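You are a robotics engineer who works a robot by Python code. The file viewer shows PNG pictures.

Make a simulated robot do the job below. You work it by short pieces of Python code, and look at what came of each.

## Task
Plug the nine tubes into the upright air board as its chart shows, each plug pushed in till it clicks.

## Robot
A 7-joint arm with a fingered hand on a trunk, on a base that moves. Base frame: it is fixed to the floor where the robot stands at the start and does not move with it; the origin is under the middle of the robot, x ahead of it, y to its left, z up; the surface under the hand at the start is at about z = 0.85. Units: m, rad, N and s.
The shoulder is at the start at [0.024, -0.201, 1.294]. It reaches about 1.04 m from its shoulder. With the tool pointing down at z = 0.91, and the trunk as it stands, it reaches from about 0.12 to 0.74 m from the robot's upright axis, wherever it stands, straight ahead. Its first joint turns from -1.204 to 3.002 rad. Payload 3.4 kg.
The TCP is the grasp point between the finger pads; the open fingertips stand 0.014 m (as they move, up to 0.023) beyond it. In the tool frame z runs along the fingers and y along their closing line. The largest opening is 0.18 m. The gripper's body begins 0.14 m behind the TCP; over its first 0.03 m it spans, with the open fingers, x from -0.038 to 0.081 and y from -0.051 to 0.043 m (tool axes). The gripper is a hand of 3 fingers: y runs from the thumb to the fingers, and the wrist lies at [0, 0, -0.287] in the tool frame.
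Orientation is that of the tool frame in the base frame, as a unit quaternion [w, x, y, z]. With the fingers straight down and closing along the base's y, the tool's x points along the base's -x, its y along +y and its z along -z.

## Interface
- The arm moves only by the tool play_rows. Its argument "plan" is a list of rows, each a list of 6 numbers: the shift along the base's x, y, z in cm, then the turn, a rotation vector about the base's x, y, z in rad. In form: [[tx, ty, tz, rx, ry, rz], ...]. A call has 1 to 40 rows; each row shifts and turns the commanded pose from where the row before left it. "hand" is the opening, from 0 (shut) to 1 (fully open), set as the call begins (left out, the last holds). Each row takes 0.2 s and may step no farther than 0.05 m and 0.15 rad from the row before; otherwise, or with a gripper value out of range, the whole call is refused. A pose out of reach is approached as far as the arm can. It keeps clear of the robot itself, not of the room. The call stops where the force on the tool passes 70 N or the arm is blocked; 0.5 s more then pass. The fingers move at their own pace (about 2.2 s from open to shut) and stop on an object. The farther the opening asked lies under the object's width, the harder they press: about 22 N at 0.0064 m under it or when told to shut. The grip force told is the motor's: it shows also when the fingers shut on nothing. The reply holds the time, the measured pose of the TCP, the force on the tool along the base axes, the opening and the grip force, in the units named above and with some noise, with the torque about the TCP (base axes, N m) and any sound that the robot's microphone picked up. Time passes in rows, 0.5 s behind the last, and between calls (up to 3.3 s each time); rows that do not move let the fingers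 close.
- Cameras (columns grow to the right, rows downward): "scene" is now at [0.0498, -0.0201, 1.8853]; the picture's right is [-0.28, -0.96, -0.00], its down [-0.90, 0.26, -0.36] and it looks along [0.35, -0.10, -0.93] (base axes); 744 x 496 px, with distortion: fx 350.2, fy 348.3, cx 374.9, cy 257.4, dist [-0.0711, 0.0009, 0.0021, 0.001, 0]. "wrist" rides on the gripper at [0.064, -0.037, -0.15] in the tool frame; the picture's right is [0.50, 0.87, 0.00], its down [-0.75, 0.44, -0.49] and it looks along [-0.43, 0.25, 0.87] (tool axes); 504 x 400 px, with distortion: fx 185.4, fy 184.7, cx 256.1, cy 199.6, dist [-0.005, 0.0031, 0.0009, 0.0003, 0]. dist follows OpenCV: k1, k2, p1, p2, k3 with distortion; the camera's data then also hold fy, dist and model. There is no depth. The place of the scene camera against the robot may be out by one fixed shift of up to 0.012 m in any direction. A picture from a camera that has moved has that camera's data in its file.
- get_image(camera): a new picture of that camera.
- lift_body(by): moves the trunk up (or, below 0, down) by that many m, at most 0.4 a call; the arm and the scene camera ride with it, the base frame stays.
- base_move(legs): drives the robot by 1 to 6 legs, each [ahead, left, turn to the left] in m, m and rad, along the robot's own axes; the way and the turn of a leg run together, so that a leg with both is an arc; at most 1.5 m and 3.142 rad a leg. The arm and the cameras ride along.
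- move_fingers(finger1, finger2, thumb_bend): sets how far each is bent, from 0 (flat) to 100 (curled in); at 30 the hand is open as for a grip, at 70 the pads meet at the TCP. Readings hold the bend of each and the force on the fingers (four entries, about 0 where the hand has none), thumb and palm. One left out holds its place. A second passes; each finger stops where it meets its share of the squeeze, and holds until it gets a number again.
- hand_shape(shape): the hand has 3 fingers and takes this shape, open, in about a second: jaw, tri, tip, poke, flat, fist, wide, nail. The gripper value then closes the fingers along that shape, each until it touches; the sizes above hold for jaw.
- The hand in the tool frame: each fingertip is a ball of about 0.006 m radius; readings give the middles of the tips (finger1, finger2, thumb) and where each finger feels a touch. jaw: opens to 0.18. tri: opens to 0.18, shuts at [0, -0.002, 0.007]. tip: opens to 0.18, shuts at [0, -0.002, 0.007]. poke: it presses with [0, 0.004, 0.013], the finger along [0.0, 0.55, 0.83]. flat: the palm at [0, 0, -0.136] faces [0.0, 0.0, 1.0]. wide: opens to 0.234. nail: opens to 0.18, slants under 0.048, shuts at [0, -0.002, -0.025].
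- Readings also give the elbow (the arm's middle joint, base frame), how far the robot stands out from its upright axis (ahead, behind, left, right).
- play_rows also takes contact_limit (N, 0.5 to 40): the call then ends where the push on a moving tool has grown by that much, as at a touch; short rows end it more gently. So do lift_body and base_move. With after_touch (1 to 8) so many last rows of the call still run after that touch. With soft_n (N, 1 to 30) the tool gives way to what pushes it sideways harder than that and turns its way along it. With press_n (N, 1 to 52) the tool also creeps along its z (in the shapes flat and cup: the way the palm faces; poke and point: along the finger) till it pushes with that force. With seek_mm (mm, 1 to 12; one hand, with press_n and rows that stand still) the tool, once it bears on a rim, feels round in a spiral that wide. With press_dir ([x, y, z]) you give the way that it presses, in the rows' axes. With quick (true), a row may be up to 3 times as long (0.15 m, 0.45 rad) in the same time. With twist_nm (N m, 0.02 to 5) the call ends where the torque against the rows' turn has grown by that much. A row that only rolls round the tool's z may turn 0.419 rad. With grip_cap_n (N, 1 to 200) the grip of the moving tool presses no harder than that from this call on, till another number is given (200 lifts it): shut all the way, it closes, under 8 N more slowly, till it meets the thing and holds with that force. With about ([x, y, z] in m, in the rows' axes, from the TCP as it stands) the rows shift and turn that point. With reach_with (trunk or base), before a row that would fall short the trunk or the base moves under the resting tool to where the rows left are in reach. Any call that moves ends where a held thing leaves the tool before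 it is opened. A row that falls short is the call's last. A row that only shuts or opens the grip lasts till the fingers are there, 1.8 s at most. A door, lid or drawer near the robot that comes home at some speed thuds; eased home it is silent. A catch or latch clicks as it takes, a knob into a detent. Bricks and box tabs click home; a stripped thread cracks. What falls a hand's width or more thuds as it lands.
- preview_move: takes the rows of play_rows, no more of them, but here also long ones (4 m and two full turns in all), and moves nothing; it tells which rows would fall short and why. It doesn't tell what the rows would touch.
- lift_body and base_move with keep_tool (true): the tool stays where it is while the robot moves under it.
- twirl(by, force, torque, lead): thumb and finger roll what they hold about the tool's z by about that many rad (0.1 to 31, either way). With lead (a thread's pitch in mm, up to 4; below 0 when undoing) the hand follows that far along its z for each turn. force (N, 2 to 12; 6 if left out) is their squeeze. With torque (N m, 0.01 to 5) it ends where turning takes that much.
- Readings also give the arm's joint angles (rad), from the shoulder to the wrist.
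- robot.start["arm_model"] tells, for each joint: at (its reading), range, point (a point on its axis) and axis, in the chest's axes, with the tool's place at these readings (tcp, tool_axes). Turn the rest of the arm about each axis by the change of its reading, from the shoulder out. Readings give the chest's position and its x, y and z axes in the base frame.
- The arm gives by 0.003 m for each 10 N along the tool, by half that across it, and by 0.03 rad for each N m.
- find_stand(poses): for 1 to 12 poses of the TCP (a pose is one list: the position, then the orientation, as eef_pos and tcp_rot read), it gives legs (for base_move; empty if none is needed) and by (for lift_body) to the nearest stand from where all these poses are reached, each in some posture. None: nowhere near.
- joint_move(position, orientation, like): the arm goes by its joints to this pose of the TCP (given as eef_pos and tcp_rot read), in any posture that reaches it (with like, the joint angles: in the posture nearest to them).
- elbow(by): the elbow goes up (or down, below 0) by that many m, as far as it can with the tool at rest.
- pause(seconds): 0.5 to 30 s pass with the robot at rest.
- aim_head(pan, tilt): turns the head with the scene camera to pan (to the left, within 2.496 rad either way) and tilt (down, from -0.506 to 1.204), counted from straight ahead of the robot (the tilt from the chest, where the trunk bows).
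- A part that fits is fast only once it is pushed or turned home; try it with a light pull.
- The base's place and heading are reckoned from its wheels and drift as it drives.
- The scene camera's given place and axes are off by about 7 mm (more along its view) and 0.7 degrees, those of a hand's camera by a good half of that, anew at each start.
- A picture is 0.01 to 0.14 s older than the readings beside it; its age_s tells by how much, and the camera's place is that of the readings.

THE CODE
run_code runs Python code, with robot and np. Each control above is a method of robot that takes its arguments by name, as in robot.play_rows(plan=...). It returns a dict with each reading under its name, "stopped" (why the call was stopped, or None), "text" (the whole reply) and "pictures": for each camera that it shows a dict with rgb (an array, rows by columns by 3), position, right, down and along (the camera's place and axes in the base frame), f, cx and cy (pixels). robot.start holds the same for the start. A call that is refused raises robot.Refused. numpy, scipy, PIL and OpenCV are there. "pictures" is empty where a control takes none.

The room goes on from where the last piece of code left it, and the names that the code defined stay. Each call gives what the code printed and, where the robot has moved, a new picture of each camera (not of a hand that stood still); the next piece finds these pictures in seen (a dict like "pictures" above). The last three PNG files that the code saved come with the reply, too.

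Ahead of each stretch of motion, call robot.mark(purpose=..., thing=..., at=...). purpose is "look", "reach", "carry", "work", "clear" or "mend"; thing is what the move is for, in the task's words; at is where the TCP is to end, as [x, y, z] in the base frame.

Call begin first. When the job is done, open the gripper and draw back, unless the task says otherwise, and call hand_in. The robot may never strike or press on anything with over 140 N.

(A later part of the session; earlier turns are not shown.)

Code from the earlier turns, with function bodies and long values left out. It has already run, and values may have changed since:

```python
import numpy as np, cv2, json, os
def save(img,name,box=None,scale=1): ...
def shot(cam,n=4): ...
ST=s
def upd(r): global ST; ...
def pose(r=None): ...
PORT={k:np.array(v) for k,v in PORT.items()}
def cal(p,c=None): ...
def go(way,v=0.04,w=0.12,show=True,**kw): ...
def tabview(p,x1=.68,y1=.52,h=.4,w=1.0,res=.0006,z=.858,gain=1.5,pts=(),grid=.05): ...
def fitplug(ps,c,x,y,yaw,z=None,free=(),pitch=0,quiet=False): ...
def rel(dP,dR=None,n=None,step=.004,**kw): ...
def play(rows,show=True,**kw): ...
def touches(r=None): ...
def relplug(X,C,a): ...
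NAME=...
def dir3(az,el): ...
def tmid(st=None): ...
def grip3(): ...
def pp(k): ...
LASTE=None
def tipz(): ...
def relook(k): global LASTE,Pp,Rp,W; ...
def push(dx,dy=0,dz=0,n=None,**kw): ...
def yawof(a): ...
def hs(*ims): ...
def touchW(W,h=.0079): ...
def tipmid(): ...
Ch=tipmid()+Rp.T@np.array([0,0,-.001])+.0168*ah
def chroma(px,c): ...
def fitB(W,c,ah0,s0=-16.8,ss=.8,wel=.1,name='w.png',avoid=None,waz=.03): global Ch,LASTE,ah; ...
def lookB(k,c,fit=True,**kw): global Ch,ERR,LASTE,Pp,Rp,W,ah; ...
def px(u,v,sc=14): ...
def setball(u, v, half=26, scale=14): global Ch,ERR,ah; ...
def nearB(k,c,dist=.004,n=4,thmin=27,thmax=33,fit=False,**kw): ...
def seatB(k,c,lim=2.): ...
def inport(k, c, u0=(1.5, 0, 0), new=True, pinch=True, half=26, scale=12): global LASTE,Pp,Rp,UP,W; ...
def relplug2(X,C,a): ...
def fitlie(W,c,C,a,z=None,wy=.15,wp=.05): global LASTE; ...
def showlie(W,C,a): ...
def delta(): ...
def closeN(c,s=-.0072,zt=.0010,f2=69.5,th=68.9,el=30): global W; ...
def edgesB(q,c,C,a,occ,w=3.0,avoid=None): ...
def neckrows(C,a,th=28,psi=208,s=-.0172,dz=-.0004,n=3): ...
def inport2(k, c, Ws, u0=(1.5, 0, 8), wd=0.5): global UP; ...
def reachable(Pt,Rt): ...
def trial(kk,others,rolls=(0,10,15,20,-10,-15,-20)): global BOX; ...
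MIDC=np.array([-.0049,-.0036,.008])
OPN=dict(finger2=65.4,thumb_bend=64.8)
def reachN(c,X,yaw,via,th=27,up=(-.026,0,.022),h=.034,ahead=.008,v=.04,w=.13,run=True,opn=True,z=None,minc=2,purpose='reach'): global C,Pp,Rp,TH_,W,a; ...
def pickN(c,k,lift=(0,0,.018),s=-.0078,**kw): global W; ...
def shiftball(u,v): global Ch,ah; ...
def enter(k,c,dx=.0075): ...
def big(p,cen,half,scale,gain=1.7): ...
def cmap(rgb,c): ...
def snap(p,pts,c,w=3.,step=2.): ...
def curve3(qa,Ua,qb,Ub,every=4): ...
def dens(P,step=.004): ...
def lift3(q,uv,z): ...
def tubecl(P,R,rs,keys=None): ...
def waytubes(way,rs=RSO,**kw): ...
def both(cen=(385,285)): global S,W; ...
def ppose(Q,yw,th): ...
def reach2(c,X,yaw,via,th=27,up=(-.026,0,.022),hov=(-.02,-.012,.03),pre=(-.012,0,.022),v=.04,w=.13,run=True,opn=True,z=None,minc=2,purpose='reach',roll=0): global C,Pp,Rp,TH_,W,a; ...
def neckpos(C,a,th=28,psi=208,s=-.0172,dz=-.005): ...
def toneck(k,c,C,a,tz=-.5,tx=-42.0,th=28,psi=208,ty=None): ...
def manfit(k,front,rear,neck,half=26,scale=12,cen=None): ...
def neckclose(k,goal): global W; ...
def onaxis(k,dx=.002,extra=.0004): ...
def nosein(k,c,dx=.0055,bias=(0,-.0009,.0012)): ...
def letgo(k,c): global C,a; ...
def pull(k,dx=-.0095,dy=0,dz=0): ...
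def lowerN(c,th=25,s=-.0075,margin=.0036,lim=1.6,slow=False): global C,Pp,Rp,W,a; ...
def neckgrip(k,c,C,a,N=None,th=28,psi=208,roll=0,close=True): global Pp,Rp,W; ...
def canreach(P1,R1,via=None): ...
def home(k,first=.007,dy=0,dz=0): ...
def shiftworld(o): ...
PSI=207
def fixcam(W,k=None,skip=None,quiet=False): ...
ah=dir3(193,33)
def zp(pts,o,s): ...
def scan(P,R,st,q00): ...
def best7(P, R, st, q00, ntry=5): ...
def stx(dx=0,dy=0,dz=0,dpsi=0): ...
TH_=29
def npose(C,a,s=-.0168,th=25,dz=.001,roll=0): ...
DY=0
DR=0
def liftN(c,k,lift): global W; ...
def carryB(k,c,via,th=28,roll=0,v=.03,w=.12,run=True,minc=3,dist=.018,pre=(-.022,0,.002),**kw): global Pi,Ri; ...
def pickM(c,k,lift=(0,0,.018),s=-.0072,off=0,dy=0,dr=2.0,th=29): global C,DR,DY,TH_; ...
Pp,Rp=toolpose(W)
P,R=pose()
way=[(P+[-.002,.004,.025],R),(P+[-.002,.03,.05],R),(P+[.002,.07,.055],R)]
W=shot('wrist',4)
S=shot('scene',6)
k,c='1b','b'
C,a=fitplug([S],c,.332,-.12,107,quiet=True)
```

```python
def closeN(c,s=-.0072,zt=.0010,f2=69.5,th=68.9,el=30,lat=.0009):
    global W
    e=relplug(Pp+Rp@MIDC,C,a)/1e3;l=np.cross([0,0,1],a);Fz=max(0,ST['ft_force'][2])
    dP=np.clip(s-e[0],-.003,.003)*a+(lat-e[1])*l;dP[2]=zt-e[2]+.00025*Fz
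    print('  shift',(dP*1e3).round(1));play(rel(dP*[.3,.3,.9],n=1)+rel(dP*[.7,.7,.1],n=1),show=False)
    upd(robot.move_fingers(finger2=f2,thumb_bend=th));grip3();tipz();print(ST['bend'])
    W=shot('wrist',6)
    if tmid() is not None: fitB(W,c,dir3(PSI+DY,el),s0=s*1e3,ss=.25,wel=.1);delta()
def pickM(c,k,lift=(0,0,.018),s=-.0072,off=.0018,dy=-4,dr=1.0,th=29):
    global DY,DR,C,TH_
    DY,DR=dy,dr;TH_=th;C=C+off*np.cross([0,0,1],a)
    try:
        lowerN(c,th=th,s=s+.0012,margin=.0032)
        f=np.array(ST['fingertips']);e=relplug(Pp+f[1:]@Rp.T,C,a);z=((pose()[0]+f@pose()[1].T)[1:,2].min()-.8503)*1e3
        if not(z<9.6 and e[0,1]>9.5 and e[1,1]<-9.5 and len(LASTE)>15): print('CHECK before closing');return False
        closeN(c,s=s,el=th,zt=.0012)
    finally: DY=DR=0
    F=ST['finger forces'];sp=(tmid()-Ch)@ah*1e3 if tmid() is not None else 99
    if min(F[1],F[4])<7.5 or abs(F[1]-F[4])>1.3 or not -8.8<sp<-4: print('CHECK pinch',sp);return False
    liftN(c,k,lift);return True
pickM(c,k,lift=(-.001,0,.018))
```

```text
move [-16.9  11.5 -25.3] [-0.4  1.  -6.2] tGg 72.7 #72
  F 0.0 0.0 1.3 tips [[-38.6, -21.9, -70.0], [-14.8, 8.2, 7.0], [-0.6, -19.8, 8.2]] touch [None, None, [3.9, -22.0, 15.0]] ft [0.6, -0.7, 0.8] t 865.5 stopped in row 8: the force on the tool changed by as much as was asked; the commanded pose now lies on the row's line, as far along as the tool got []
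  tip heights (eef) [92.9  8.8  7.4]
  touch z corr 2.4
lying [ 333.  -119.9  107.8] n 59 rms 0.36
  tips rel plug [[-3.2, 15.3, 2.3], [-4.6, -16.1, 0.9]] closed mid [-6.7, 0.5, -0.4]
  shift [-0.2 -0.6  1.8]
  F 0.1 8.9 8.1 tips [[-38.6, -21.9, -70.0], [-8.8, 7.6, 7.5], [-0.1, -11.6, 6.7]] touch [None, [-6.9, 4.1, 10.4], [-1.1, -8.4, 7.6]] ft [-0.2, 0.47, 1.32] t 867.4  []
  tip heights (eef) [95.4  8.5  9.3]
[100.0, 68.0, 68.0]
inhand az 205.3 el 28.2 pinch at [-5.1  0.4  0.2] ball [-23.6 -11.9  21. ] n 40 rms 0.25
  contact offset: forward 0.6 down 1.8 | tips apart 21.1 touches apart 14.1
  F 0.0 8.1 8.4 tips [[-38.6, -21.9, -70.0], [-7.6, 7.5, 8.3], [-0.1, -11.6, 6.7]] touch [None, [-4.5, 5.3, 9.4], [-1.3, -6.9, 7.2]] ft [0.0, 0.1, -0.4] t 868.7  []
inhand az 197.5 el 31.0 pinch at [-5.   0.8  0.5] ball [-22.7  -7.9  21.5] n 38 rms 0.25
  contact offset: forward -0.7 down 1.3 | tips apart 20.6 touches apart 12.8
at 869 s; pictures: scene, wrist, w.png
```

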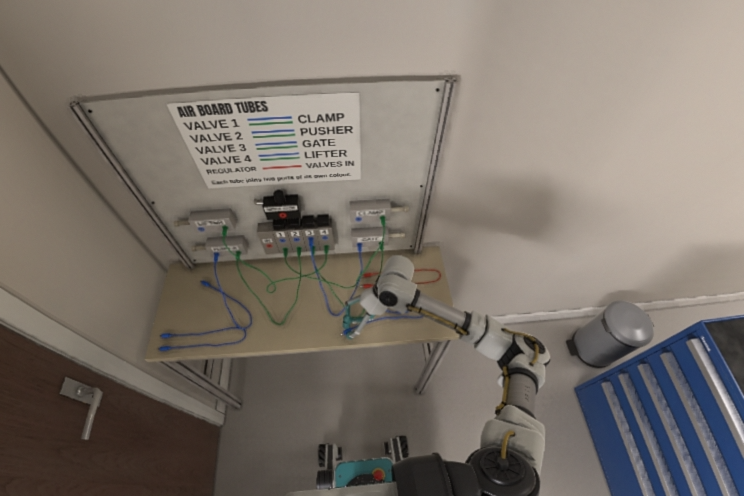

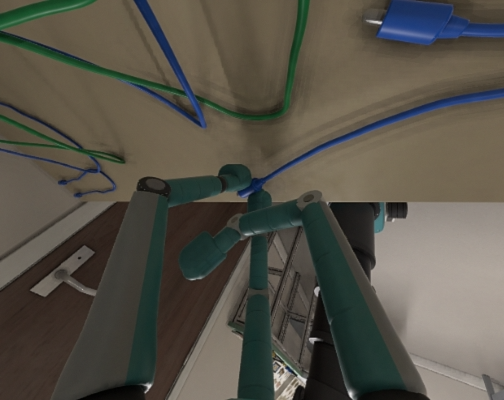

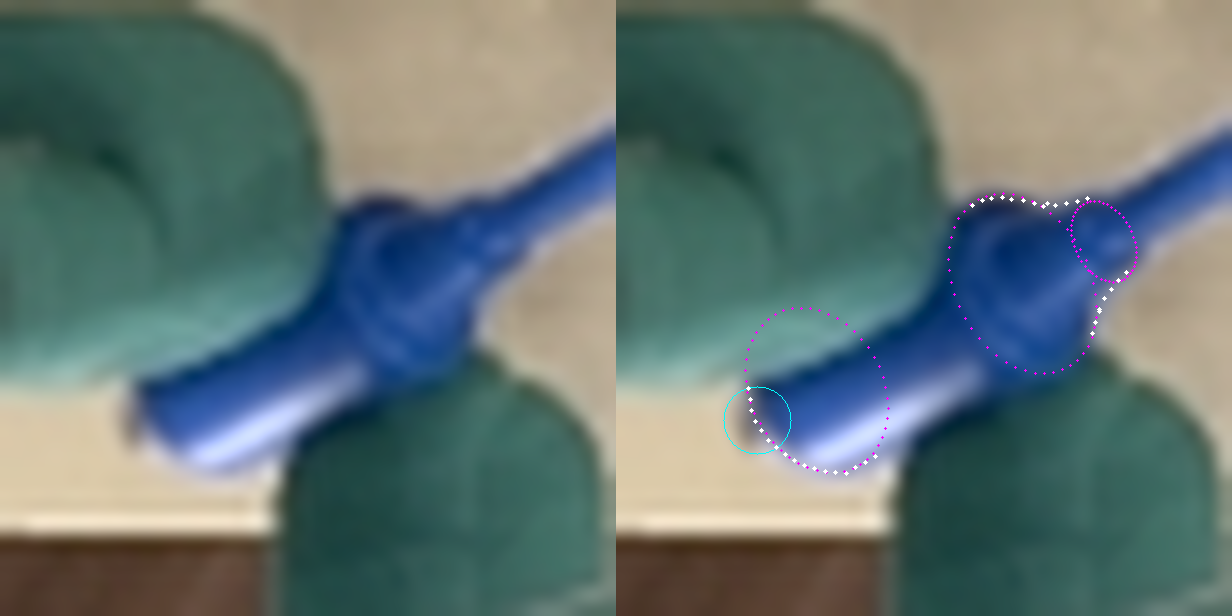

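```python
via=[((.335,-.11,.96),.2),((.385,-.03,1.055),.55),((.465,.04,1.065),.82)]
carryB(k,c,via,th=30,roll=0,s0=-5.5,ss=.4,wel=.08,waz=.05,dist=.014,pre=(-.02,0,.008),v=.028)
```

```text
way: 19 rows, least clearance valves 28.8 #21 at row 18 | every row is in reach
  tubes {}
at hole valves 13.9 #21 home valves 3.9 #21 sight [ 0.77  0.26 -0.58] [0.543 0.056 1.035]
  F 0.0 8.1 8.4 tips [[-38.6, -21.9, -70.0], [-5.1, 9.9, 7.2], [-0.1, -11.6, 6.7]] touch [None, [-4.4, 5.6, 8.6], [-0.7, -7.5, 7.5]] ft [-0.7, 0.0, -0.2] t 873.0  []
[1.211, -0.18, -1.192, 1.264, 0.557, -1.676, -0.677]
portfit n 31 r 9.31 rms 0.25
fixcam ['Lb', '2b', '2g', '3b', '4b', '4g', '1b'] [-1.26  0.46  0.32 -0.11  0.02  0.12] res px 0.13
inhand az 188.2 el 31.9 pinch at [-3.8  0.7  0.4] ball [-22.1  -4.4  20.9] n 17 rms 0.32
ball-port [-17.   -0.    7.5] plug yaw 8.0 pitch -2.1
at 873 s; pictures: scene, wrist, w.png
```

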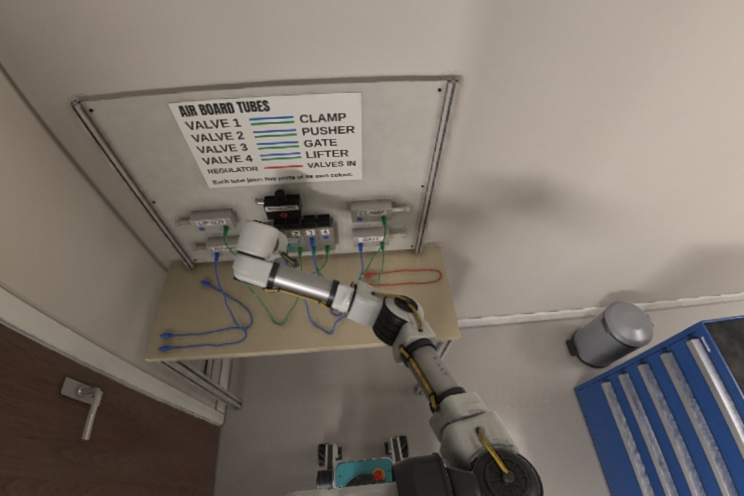

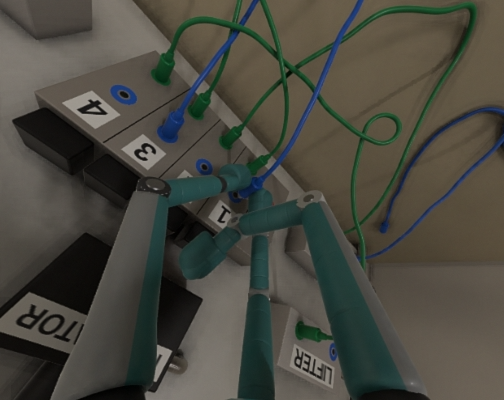

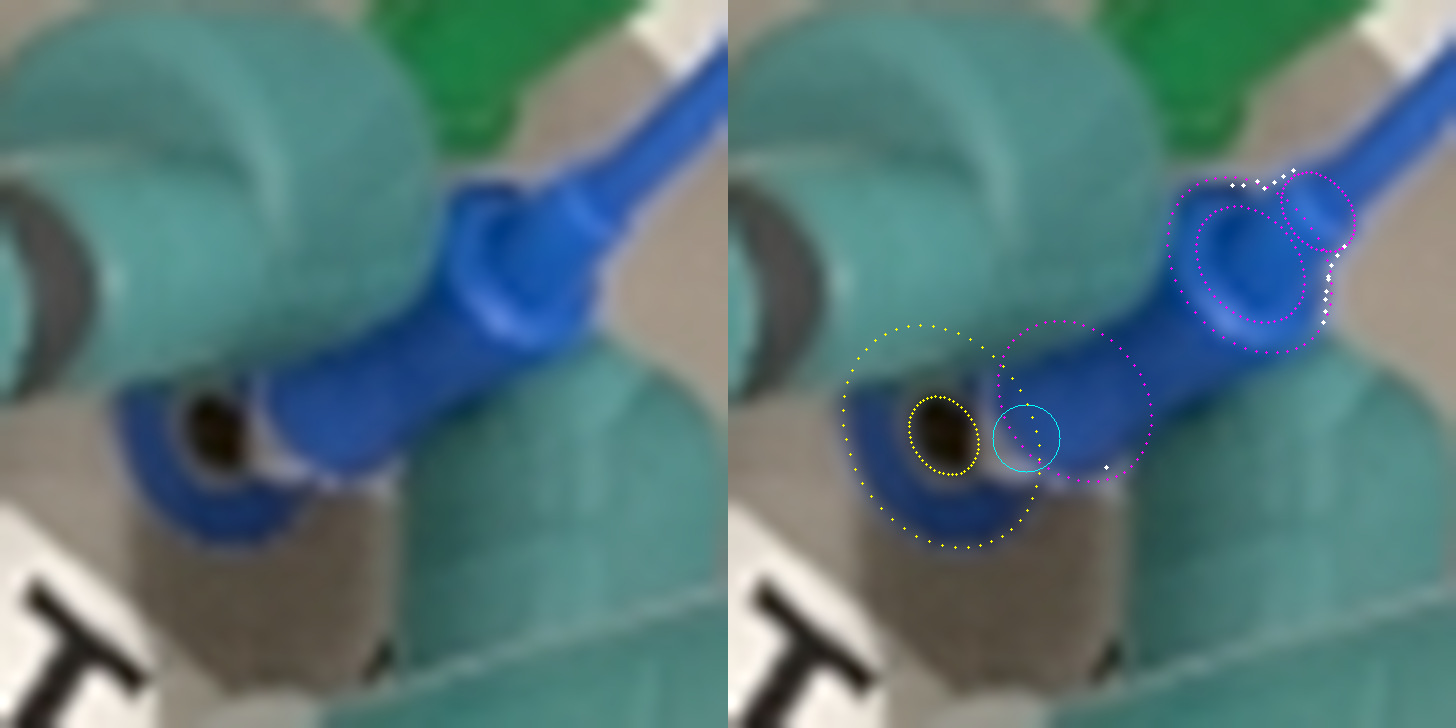

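```python
setball(289,439);nearB(k,c,thmin=27,thmax=33,n=4);pp(k)
```

```text
setball: shift [-0.3 -0.6 -0.1] ball-port [-16.6  -0.5   7.8] yaw 6.9 pitch -1.5
move [11.6  3.4 -6.4] tilt 31.3 clear 5 mm in valves 9.2 #21
  F 0.1 8.1 8.5 tips [[-38.6, -21.9, -70.0], [-5.1, 9.9, 7.2], [-0.1, -11.6, 6.7]] touch [None, [-3.8, 5.5, 7.2], [0.0, -6.8, 7.2]] ft [0.5, 0.6, 0.1] t 875.2  []
portfit n 16 r 9.30 rms 0.14
portfit n 26 r 9.29 rms 0.16
fixcam ['Lg', '2b', '2g', '3b', '3g', '4b', '4g', 'Ir', '1b'] [-0.11  0.75  2.14 -0.04 -0.15 -0.04] res px 0.13
ball-port [-4.8 -1.5  1.7] plug yaw 0.1 pitch 0.0
  port - pinch [29.8  0.5 -2.4] tilt 31.3
at 875 s; pictures: scene, wrist, w.png
```

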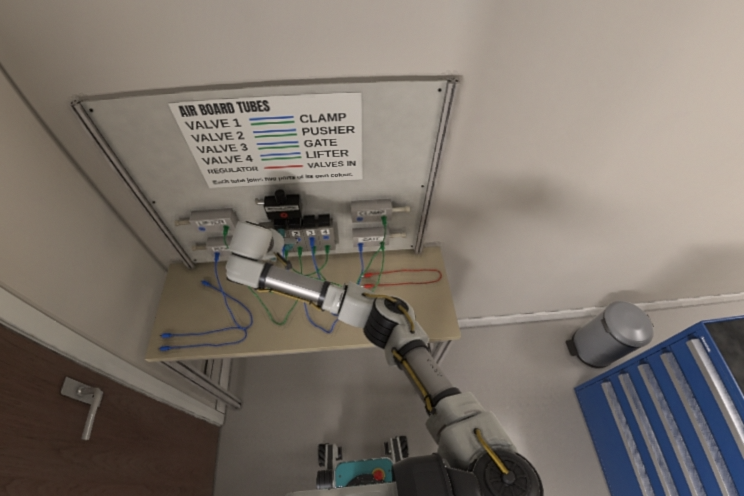

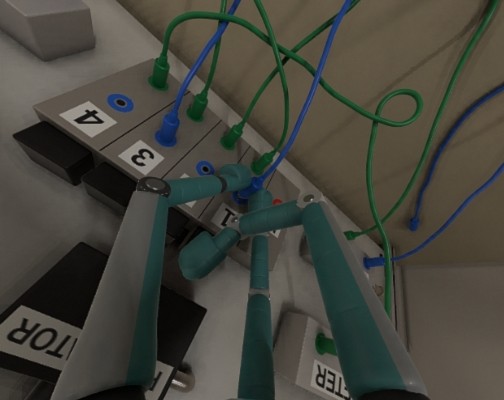

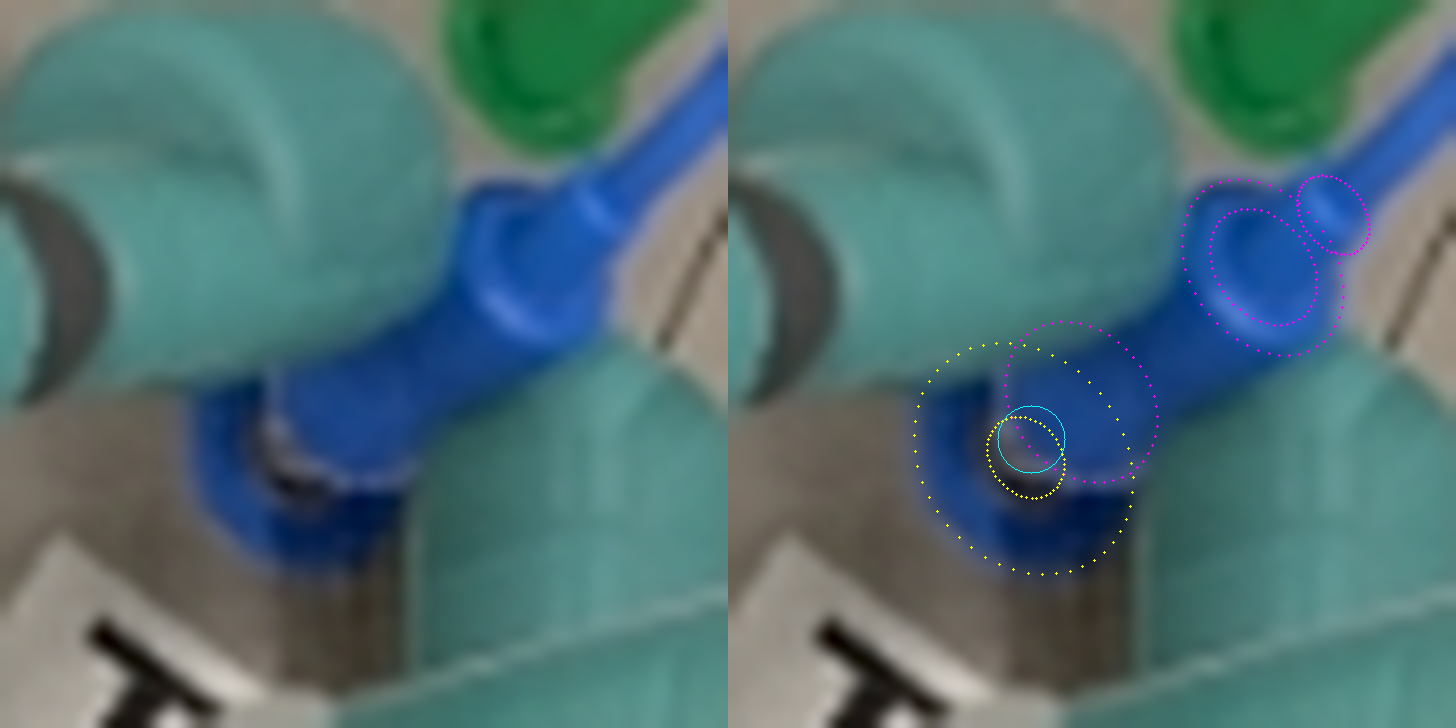

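```python
setball(302,440);nosein(k,c,dx=.0056,bias=(0,-.0001,.0011))
```

```text
setball: shift [-0.1 -0.  -0. ] ball-port [-4.8 -1.5  1.8] yaw 0.0 pitch 0.2
  nose in [ 3.2  1.5 -1.8]
  F 0.1 8.1 9.5 tips [[-38.6, -21.9, -70.0], [-3.6, 8.0, 6.9], [-0.1, -11.6, 6.7]] touch [None, [-1.3, 4.8, 7.7], [-0.8, -7.1, 7.1]] ft [-4.12, -0.98, -0.33] t 876.8  []
  contact offset: forward -0.5 down 1.0 | tips apart 19.9 touches apart 11.9
in port: dep 0.1 yaw 3.7 pitch -0.9 n 15 tips rel [[-2.6, 10.1, 0.5], [-4.1, -9.7, 1.9]] pinch [-3.8, 0.7, 0.2]
  port - pinch [23.1  0.8 -0.5] tilt 31.0
at 877 s; pictures: scene, wrist, w.png
```

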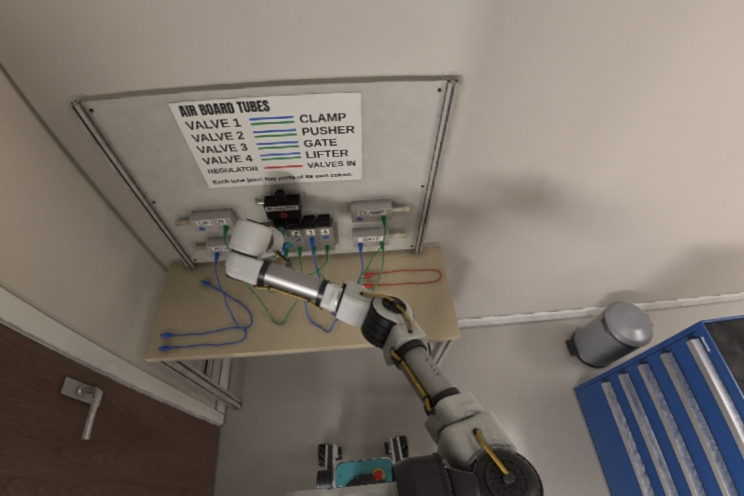

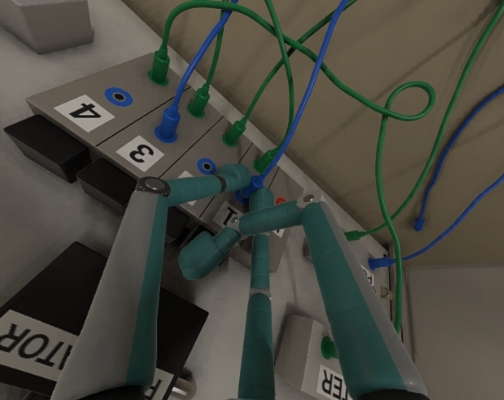

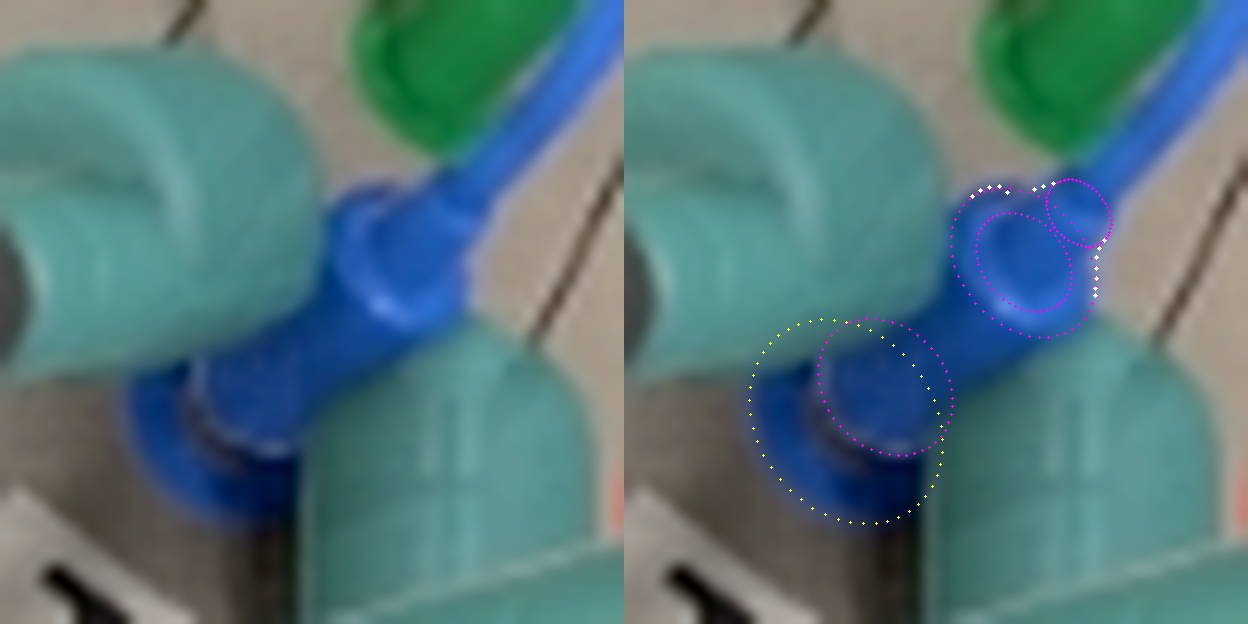

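```python
push(.003,.0006,0);r=inport(k,c,(1.6,0,0),wd=.3);pp(k)
```

```text
F 0.0 8.0 10.2 tips [[-38.6, -21.9, -70.0], [-2.1, 8.2, 6.5], [-0.1, -11.6, 6.7]] touch [None, [-1.2, 4.6, 6.6], [0.6, -7.6, 7.1]] ft [-5.66, -1.96, -0.39] t 877.8  []
in port: dep 0.7 yaw 3.9 pitch -1.4 n 19 tips rel [[-2.3, 10.7, 0.1], [-2.5, -9.1, 1.9]] pinch [-3.0, 0.9, 0.3]
  port - pinch [21.8  0.6 -0.9] tilt 31.0
at 878 s; pictures: scene, wrist, w.png
```

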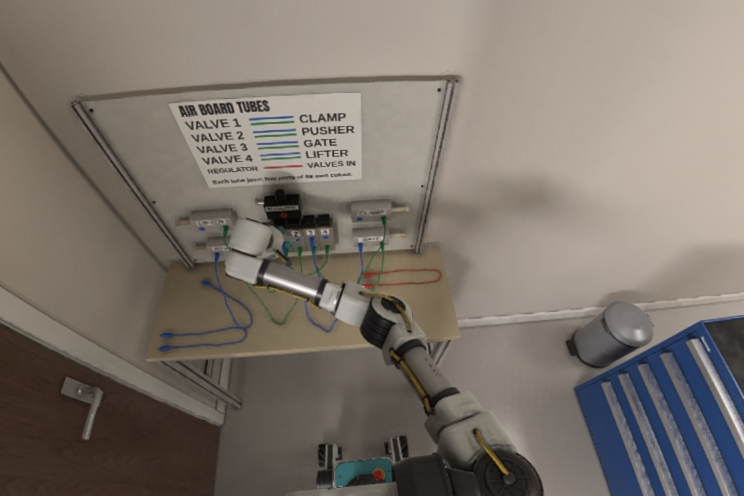

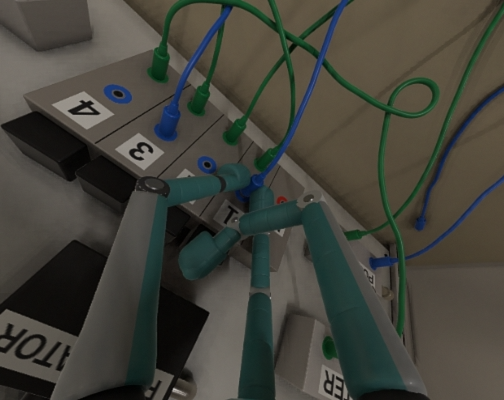

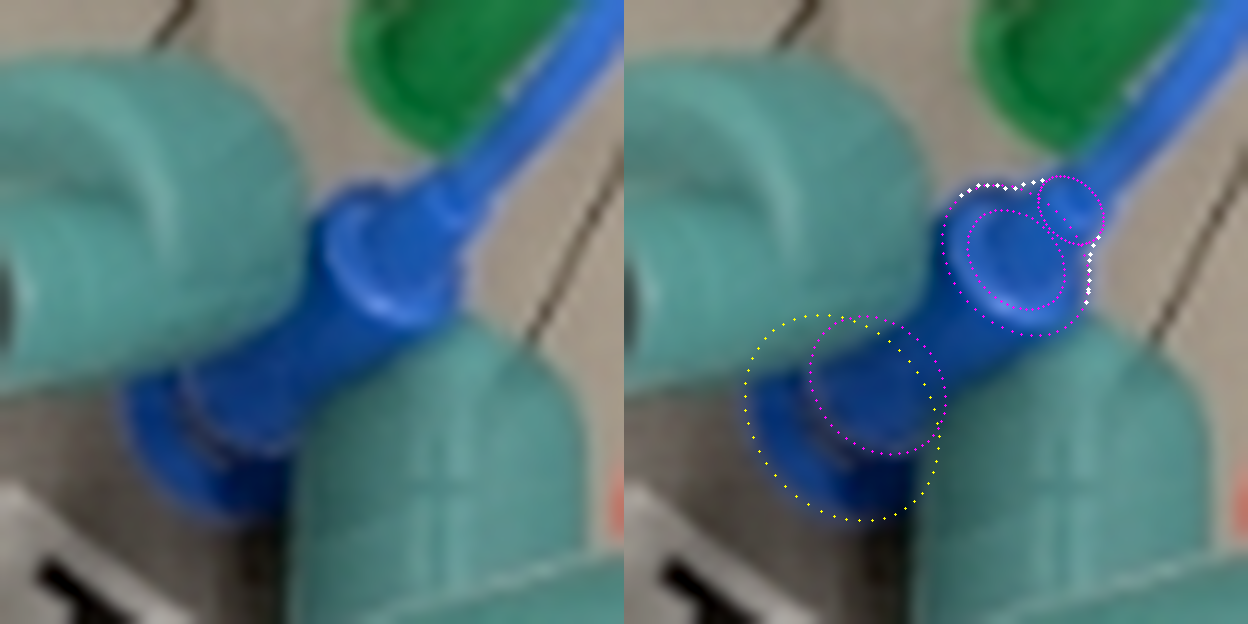

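```python
push(.0006,-.0006,-.0048,n=3);r=inport(k,c,(2.0,3,4),wd=.3);pp(k)
```

```text
F 0.0 8.4 7.0 tips [[-38.6, -21.9, -70.0], [-15.0, 5.9, 9.1], [0.2, -10.9, 8.6]] touch [None, [-14.8, 3.0, 9.1], [-0.6, -6.9, 7.4]] ft [-4.7, -0.99, 1.92] t 879.4  []
in port: dep 1.8 yaw -1.2 pitch 7.9 n 31 tips rel [[10.3, 10.1, 3.2], [-0.4, -9.6, 0.0]] pinch [4.9, 0.9, 2.2]
  port - pinch [12.9 -1.2 -0.2] tilt 31.3
at 880 s; pictures: scene, wrist, w.png
```

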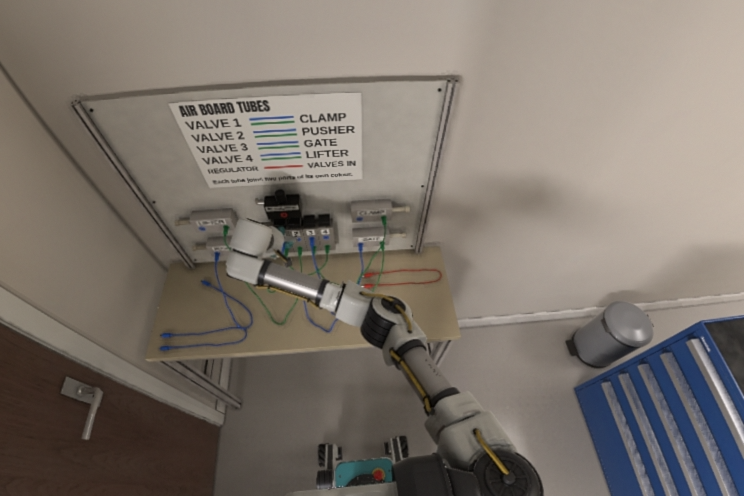

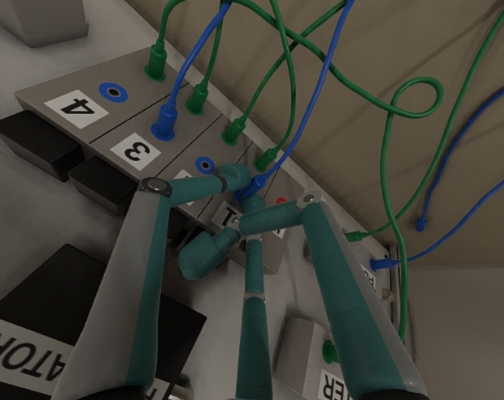

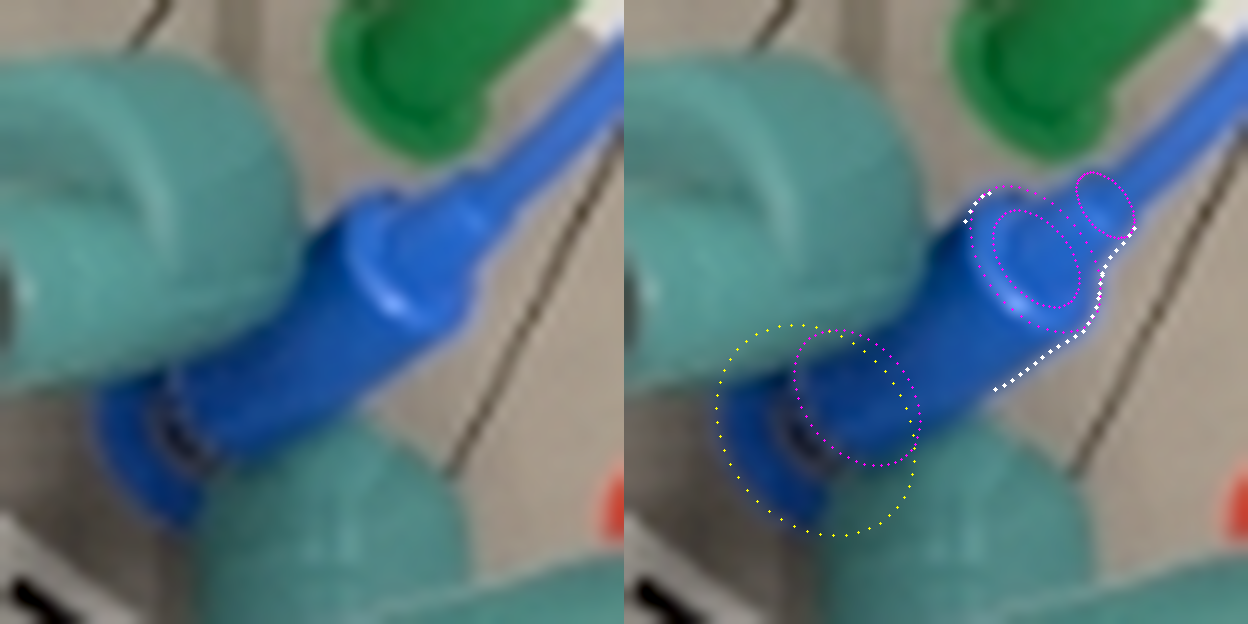

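```python
letgo(k,c);neckgrip(k,c,C,a,close=None)
```

```text
F 0.1 1.6 0.0 tips [[-38.6, -21.9, -70.0], [-12.4, 7.3, 8.3], [-0.2, -15.5, 8.5]] touch [None, [-11.8, 2.1, 10.3], None] ft [-0.82, 0.96, 0.18] t 881.0  []
in port: dep 2.4 yaw 1.7 pitch 7.3 n 34 tips rel [[8.2, 11.5, 1.5], [0.3, -13.0, -0.4]] 
tool-port [-23.   2.   2.] neck [-41.7  -0.9   0.3]
  neck [-33.9  -1.1  -4.6] goal [-34.1  -0.8  -6.1] move [-19.2  -1.   -3.3] [-5.3  3.8 15.7] valves 23.8 #21
    tips [[-1.4, 12.0, 1.8], [-7.1, -13.2, 0.5]]
    tips [[-10.4, 12.4, 0.9], [-13.4, -13.3, 0.3]]
    tips [[-14.5, 12.6, -0.3], [-15.2, -13.2, -0.5]]
at 881 s; pictures: scene, wrist, w.png
```

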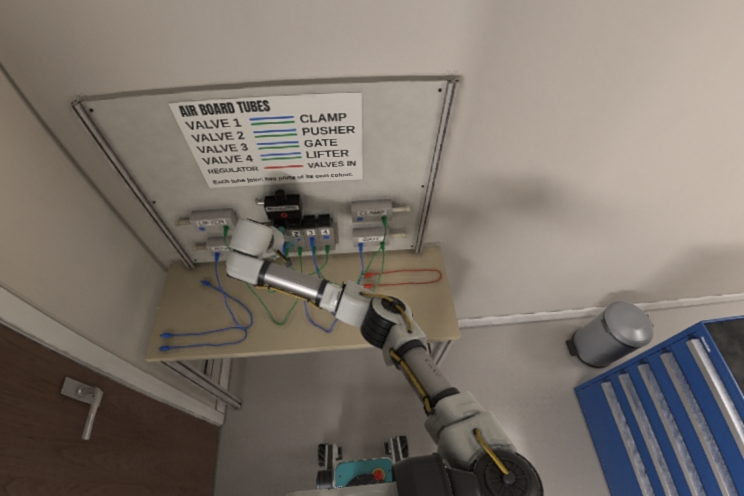

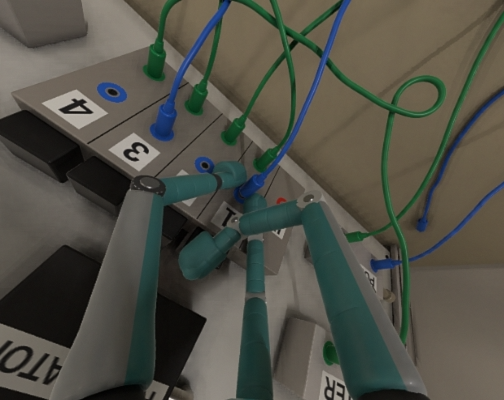

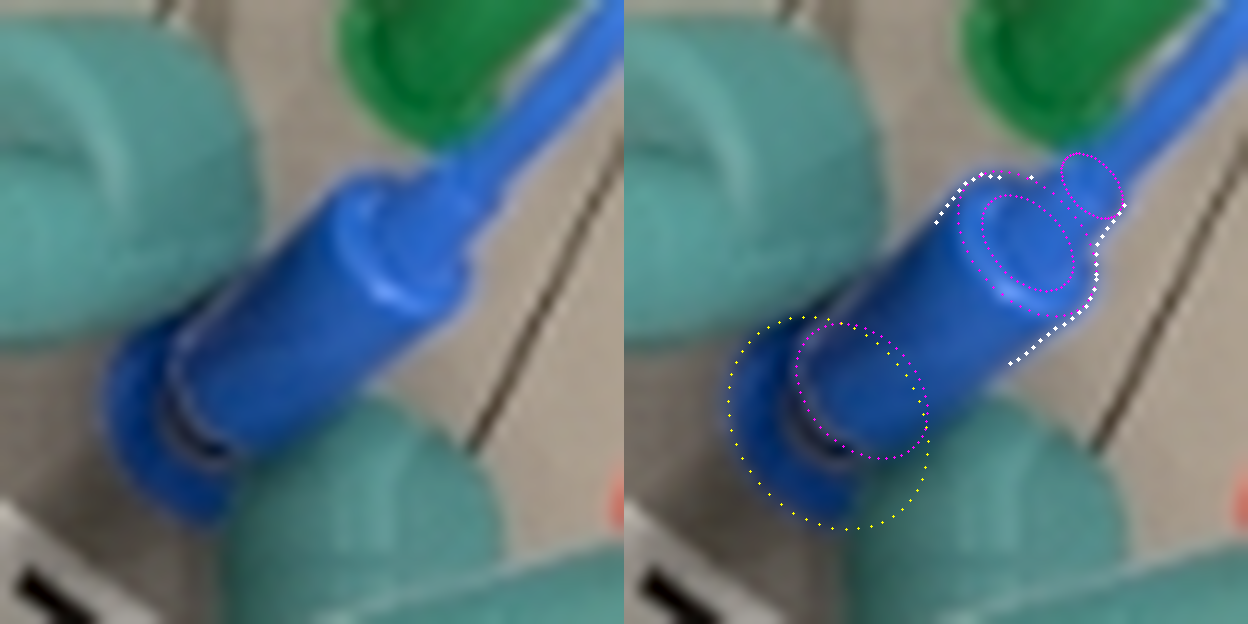

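```python
upd(robot.move_fingers(finger2=65.7));grip3()
C,a=inport(k,c,(2.4,2,7),wd=2)
if ST['finger forces'][1]<.5 and ST['finger forces'][4]<.5:
    ok=neckgrip(k,c,C,a);print(ok)
    if ok: v=onaxis(k)
```

```text
F 0.1 3.1 0.0 tips [[-38.6, -21.9, -70.0], [-14.4, 8.1, 7.2], [-0.2, -15.5, 8.5]] touch [None, [-43.3, 19.8, -18.5], None] ft [-1.75, 0.38, -0.14] t 882.4  []
in port: dep 2.5 yaw 2.8 pitch 7.6 n 37 tips rel [[9.1, 12.1, 2.5], [-0.5, -13.5, -0.9]]
at 883 s; pictures: scene, wrist, w.png
```

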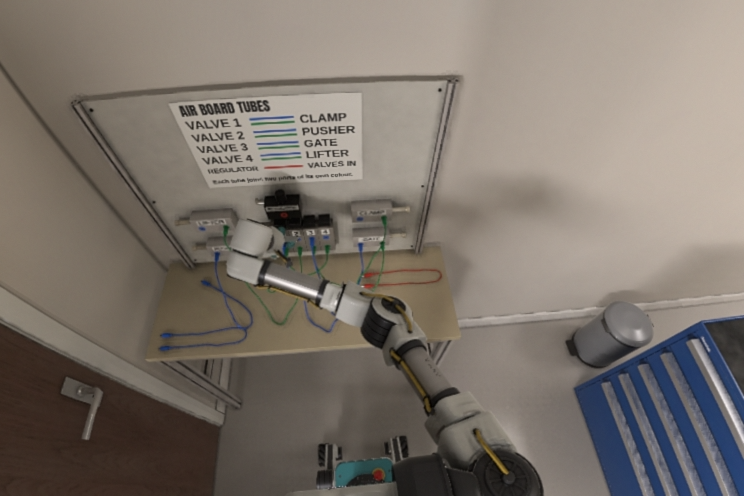

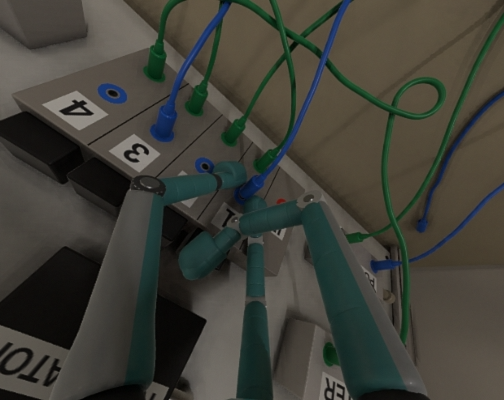

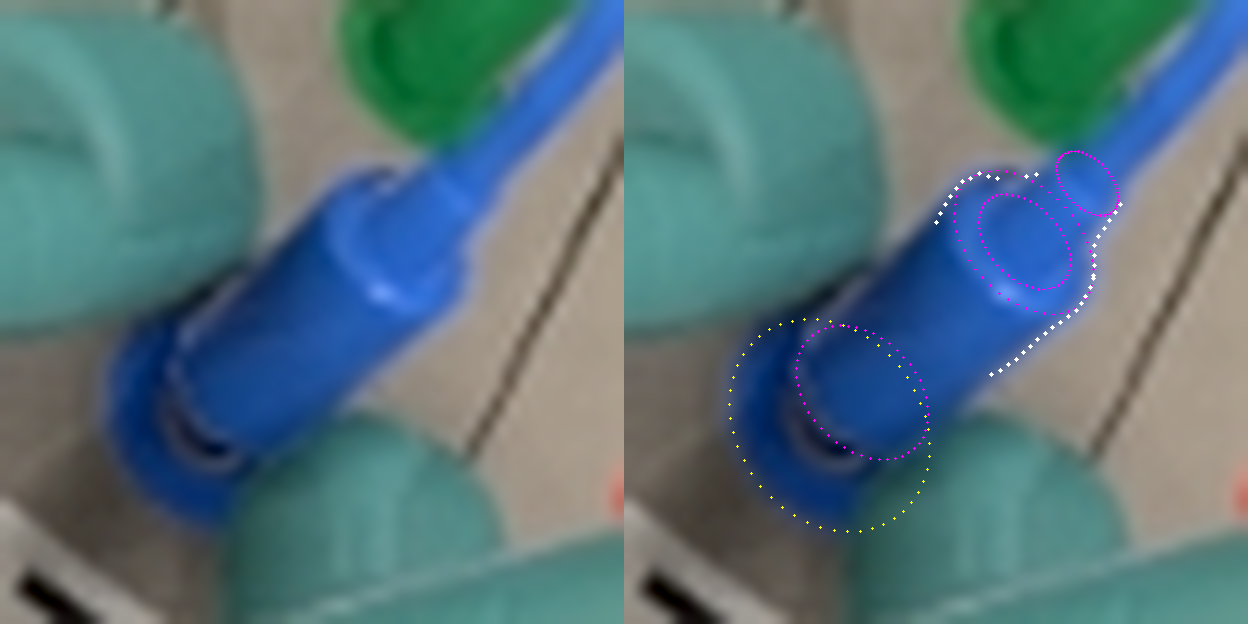

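```python
ok=neckgrip(k,c,C,a);print(ok)
if ok: v=onaxis(k)
```

```text
neck [-33.9  -1.7  -4.9] goal [-34.1  -1.4  -6.1] move [-18.8  -0.8  -2.5] [-5.3  3.8 15.6] valves 22.8 #21
    tips [[-0.3, 12.9, 2.9], [-7.7, -13.5, 0.1]]
    tips [[-9.3, 13.8, 2.3], [-13.8, -13.4, 0.2]]
    tips [[-13.3, 14.2, 1.3], [-15.5, -13.3, -0.2]]
  F 0.0 0.1 0.0 tips [[-38.6, -21.9, -70.0], [-15.4, 7.5, 7.9], [-0.2, -15.5, 8.5]] touch [None, None, None] ft [-0.2, 0.0, -0.4] t 883.7  []
  off [0.5 0.4 0.9]
  F 0.0 5.1 5.3 tips [[-38.6, -21.9, -70.0], [-5.3, 4.3, 7.6], [-0.1, -6.2, 6.6]] touch [None, [-5.4, 0.2, 4.4], [-3.3, -3.6, 4.9]] ft [0.73, 0.32, -0.07] t 885.0  []
  port - pinch [35.4  1.2  3.8] tilt 27.9
tool-port [-41.7  -1.7  -1.9]
False
at 885 s; pictures: scene, wrist, w.png
```

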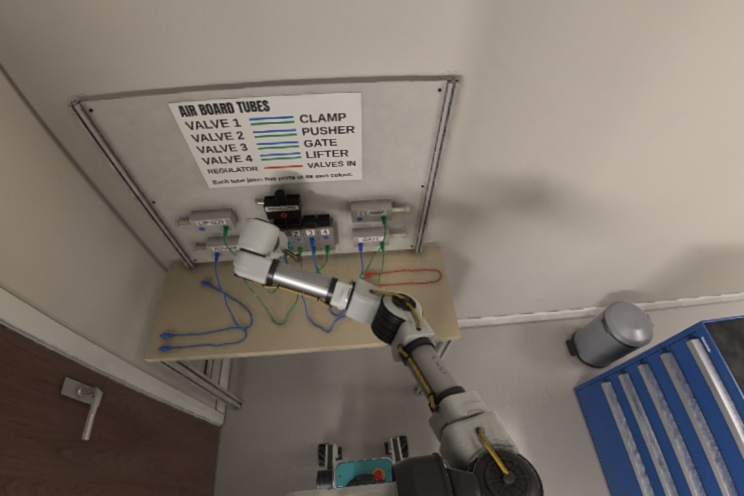

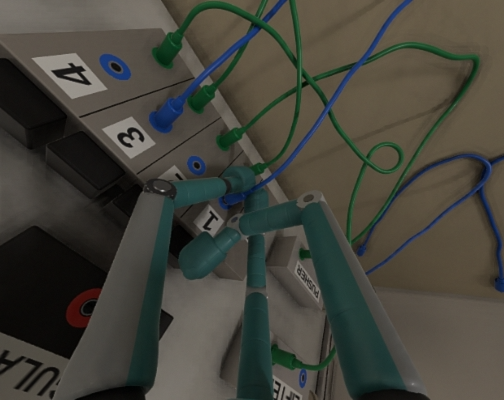

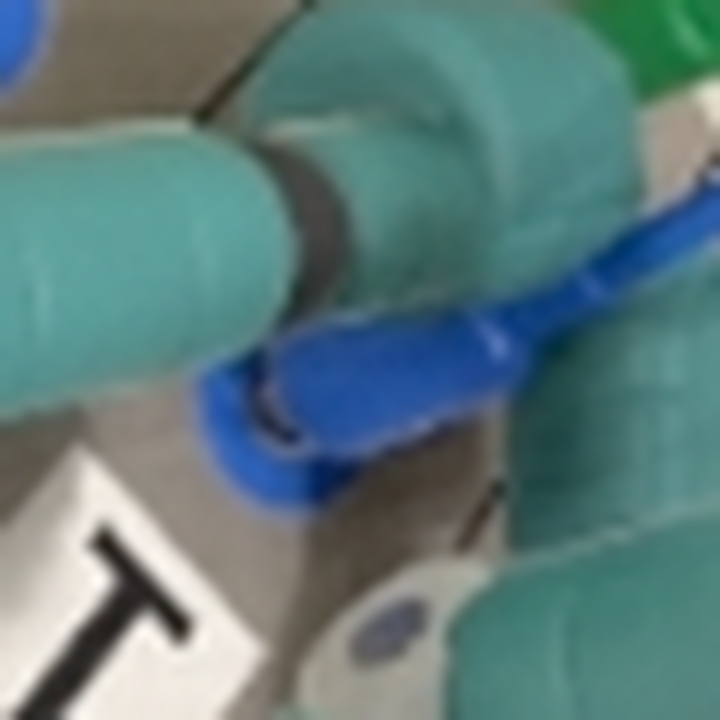

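```python
upd(robot.move_fingers(finger2=67.3,thumb_bend=67.3));grip3()
play(rel([.0003,0,.0024],n=1),show=False)
upd(robot.move_fingers(finger2=70.1,thumb_bend=70.1));grip3();relook(k);print('tool-port',((Pp-PORT[k])*1e3).round(1))
t=touches();F=ST['finger forces']
ok=t[1] is not None and t[2] is not None and min(F[1],F[4])>4.5 and 6.3<(t[1][2]+t[2][2])*500<9.4;print(ok)
if ok: v=onaxis(k)
```

```text
F 0.1 0.0 0.0 tips [[-38.6, -21.9, -70.0], [-10.9, 6.9, 6.8], [-0.2, -13.1, 7.6]] touch [None, None, None] ft [0.61, -0.27, 0.04] t 885.9  []
  F 0.0 8.0 7.5 tips [[-38.6, -21.9, -70.0], [-6.2, 5.2, 8.6], [0.2, -7.1, 7.6]] touch [None, [-6.3, 1.0, 8.2], [-1.8, -4.6, 7.1]] ft [0.56, 0.23, 0.17] t 887.8  []
  port - pinch [34.1  1.8  3.6] tilt 28.0
tool-port [-41.6  -2.1   1.1]
True
  F 0.0 9.0 8.7 tips [[-38.6, -21.9, -70.0], [-5.9, 5.8, 8.3], [0.0, -6.9, 6.6]] touch [None, [-5.0, 2.0, 8.3], [-2.1, -4.1, 5.8]] ft [-1.89, 0.02, -0.36] t 888.8  []
  port - pinch [34.6 -1.  -1. ] tilt 27.9
tool-port [-41.2   0.3   5.5]
at 889 s; pictures: scene, wrist, w.png
```

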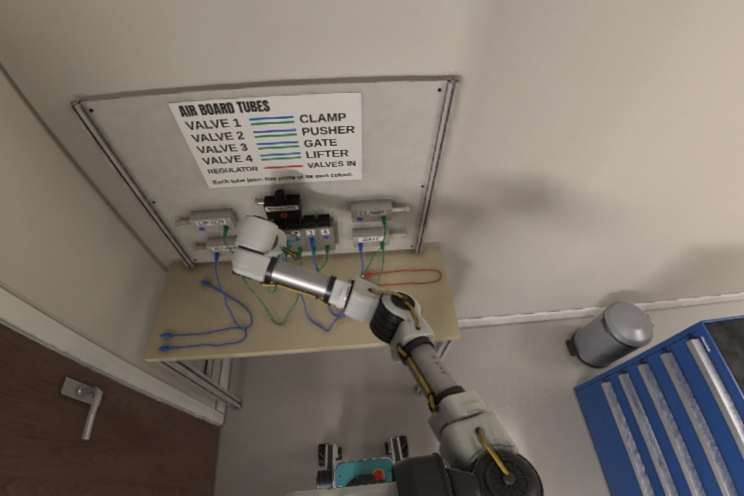

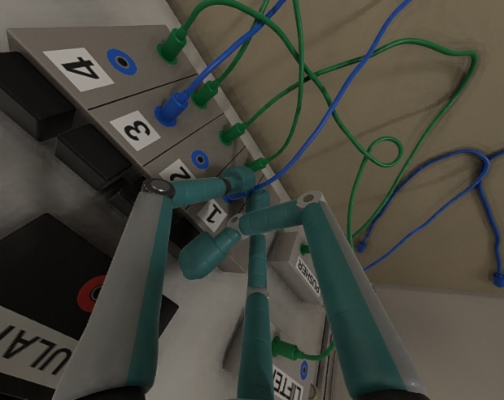

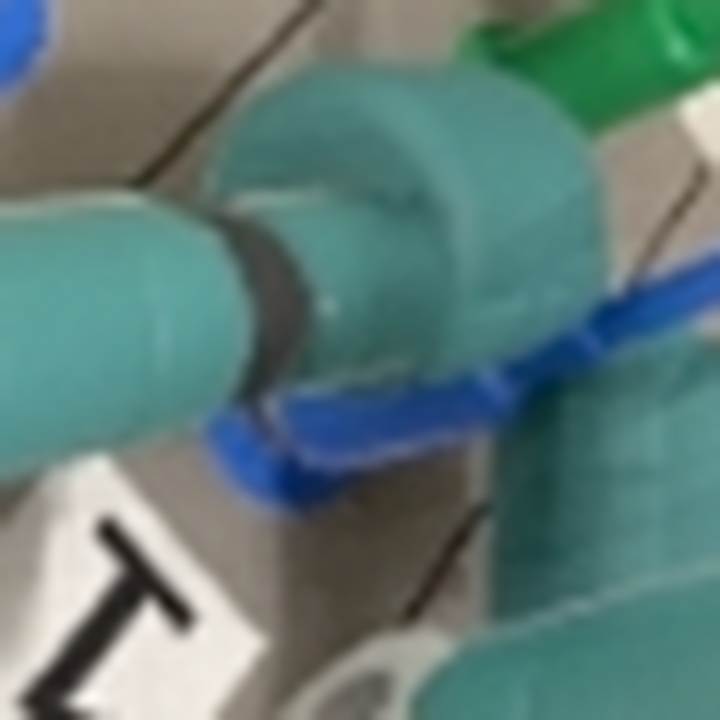

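```python
robot.mark(purpose='work',thing='press the plug home in '+NAME[k],at=(pose()[0]+[.01,0,0]).round(3).tolist())
h=home(k,.0078,-.0001,-.0005)
if h:
    pull(k,-.0090,-.0008,0)
    S=shot('scene',8);save(tabview(cal(S),x1=.56,y1=.08,h=.32,w=.50,res=.00045),'t.png')
```

```text
['heard: snap']
  F 0.0 8.1 10.5 tips [[-38.6, -21.9, -70.0], [-6.9, 1.6, 7.1], [0.5, -9.1, 9.1]] touch [None, [-8.6, -2.2, 11.5], [-3.1, -10.0, 10.9]] ft [-11.13, 0.12, -1.27] t 890.4  ['heard: snap']
  port - pinch [23.7  0.2  1.5] tilt 27.6
tool-port [-36.    2.4   4.7] True
  F 0.0 0.0 0.1 tips [[-38.6, -21.9, -70.0], [-5.2, 5.5, 7.8], [-0.1, -6.7, 7.9]] touch [None, None, None] ft [0.24, -0.27, -0.89] t 892.0  []
[-0.3, -0.6, -1.0]
[-42.4   1.2   5.1]
at 892 s; pictures: scene, wrist, w.png, t.png
```

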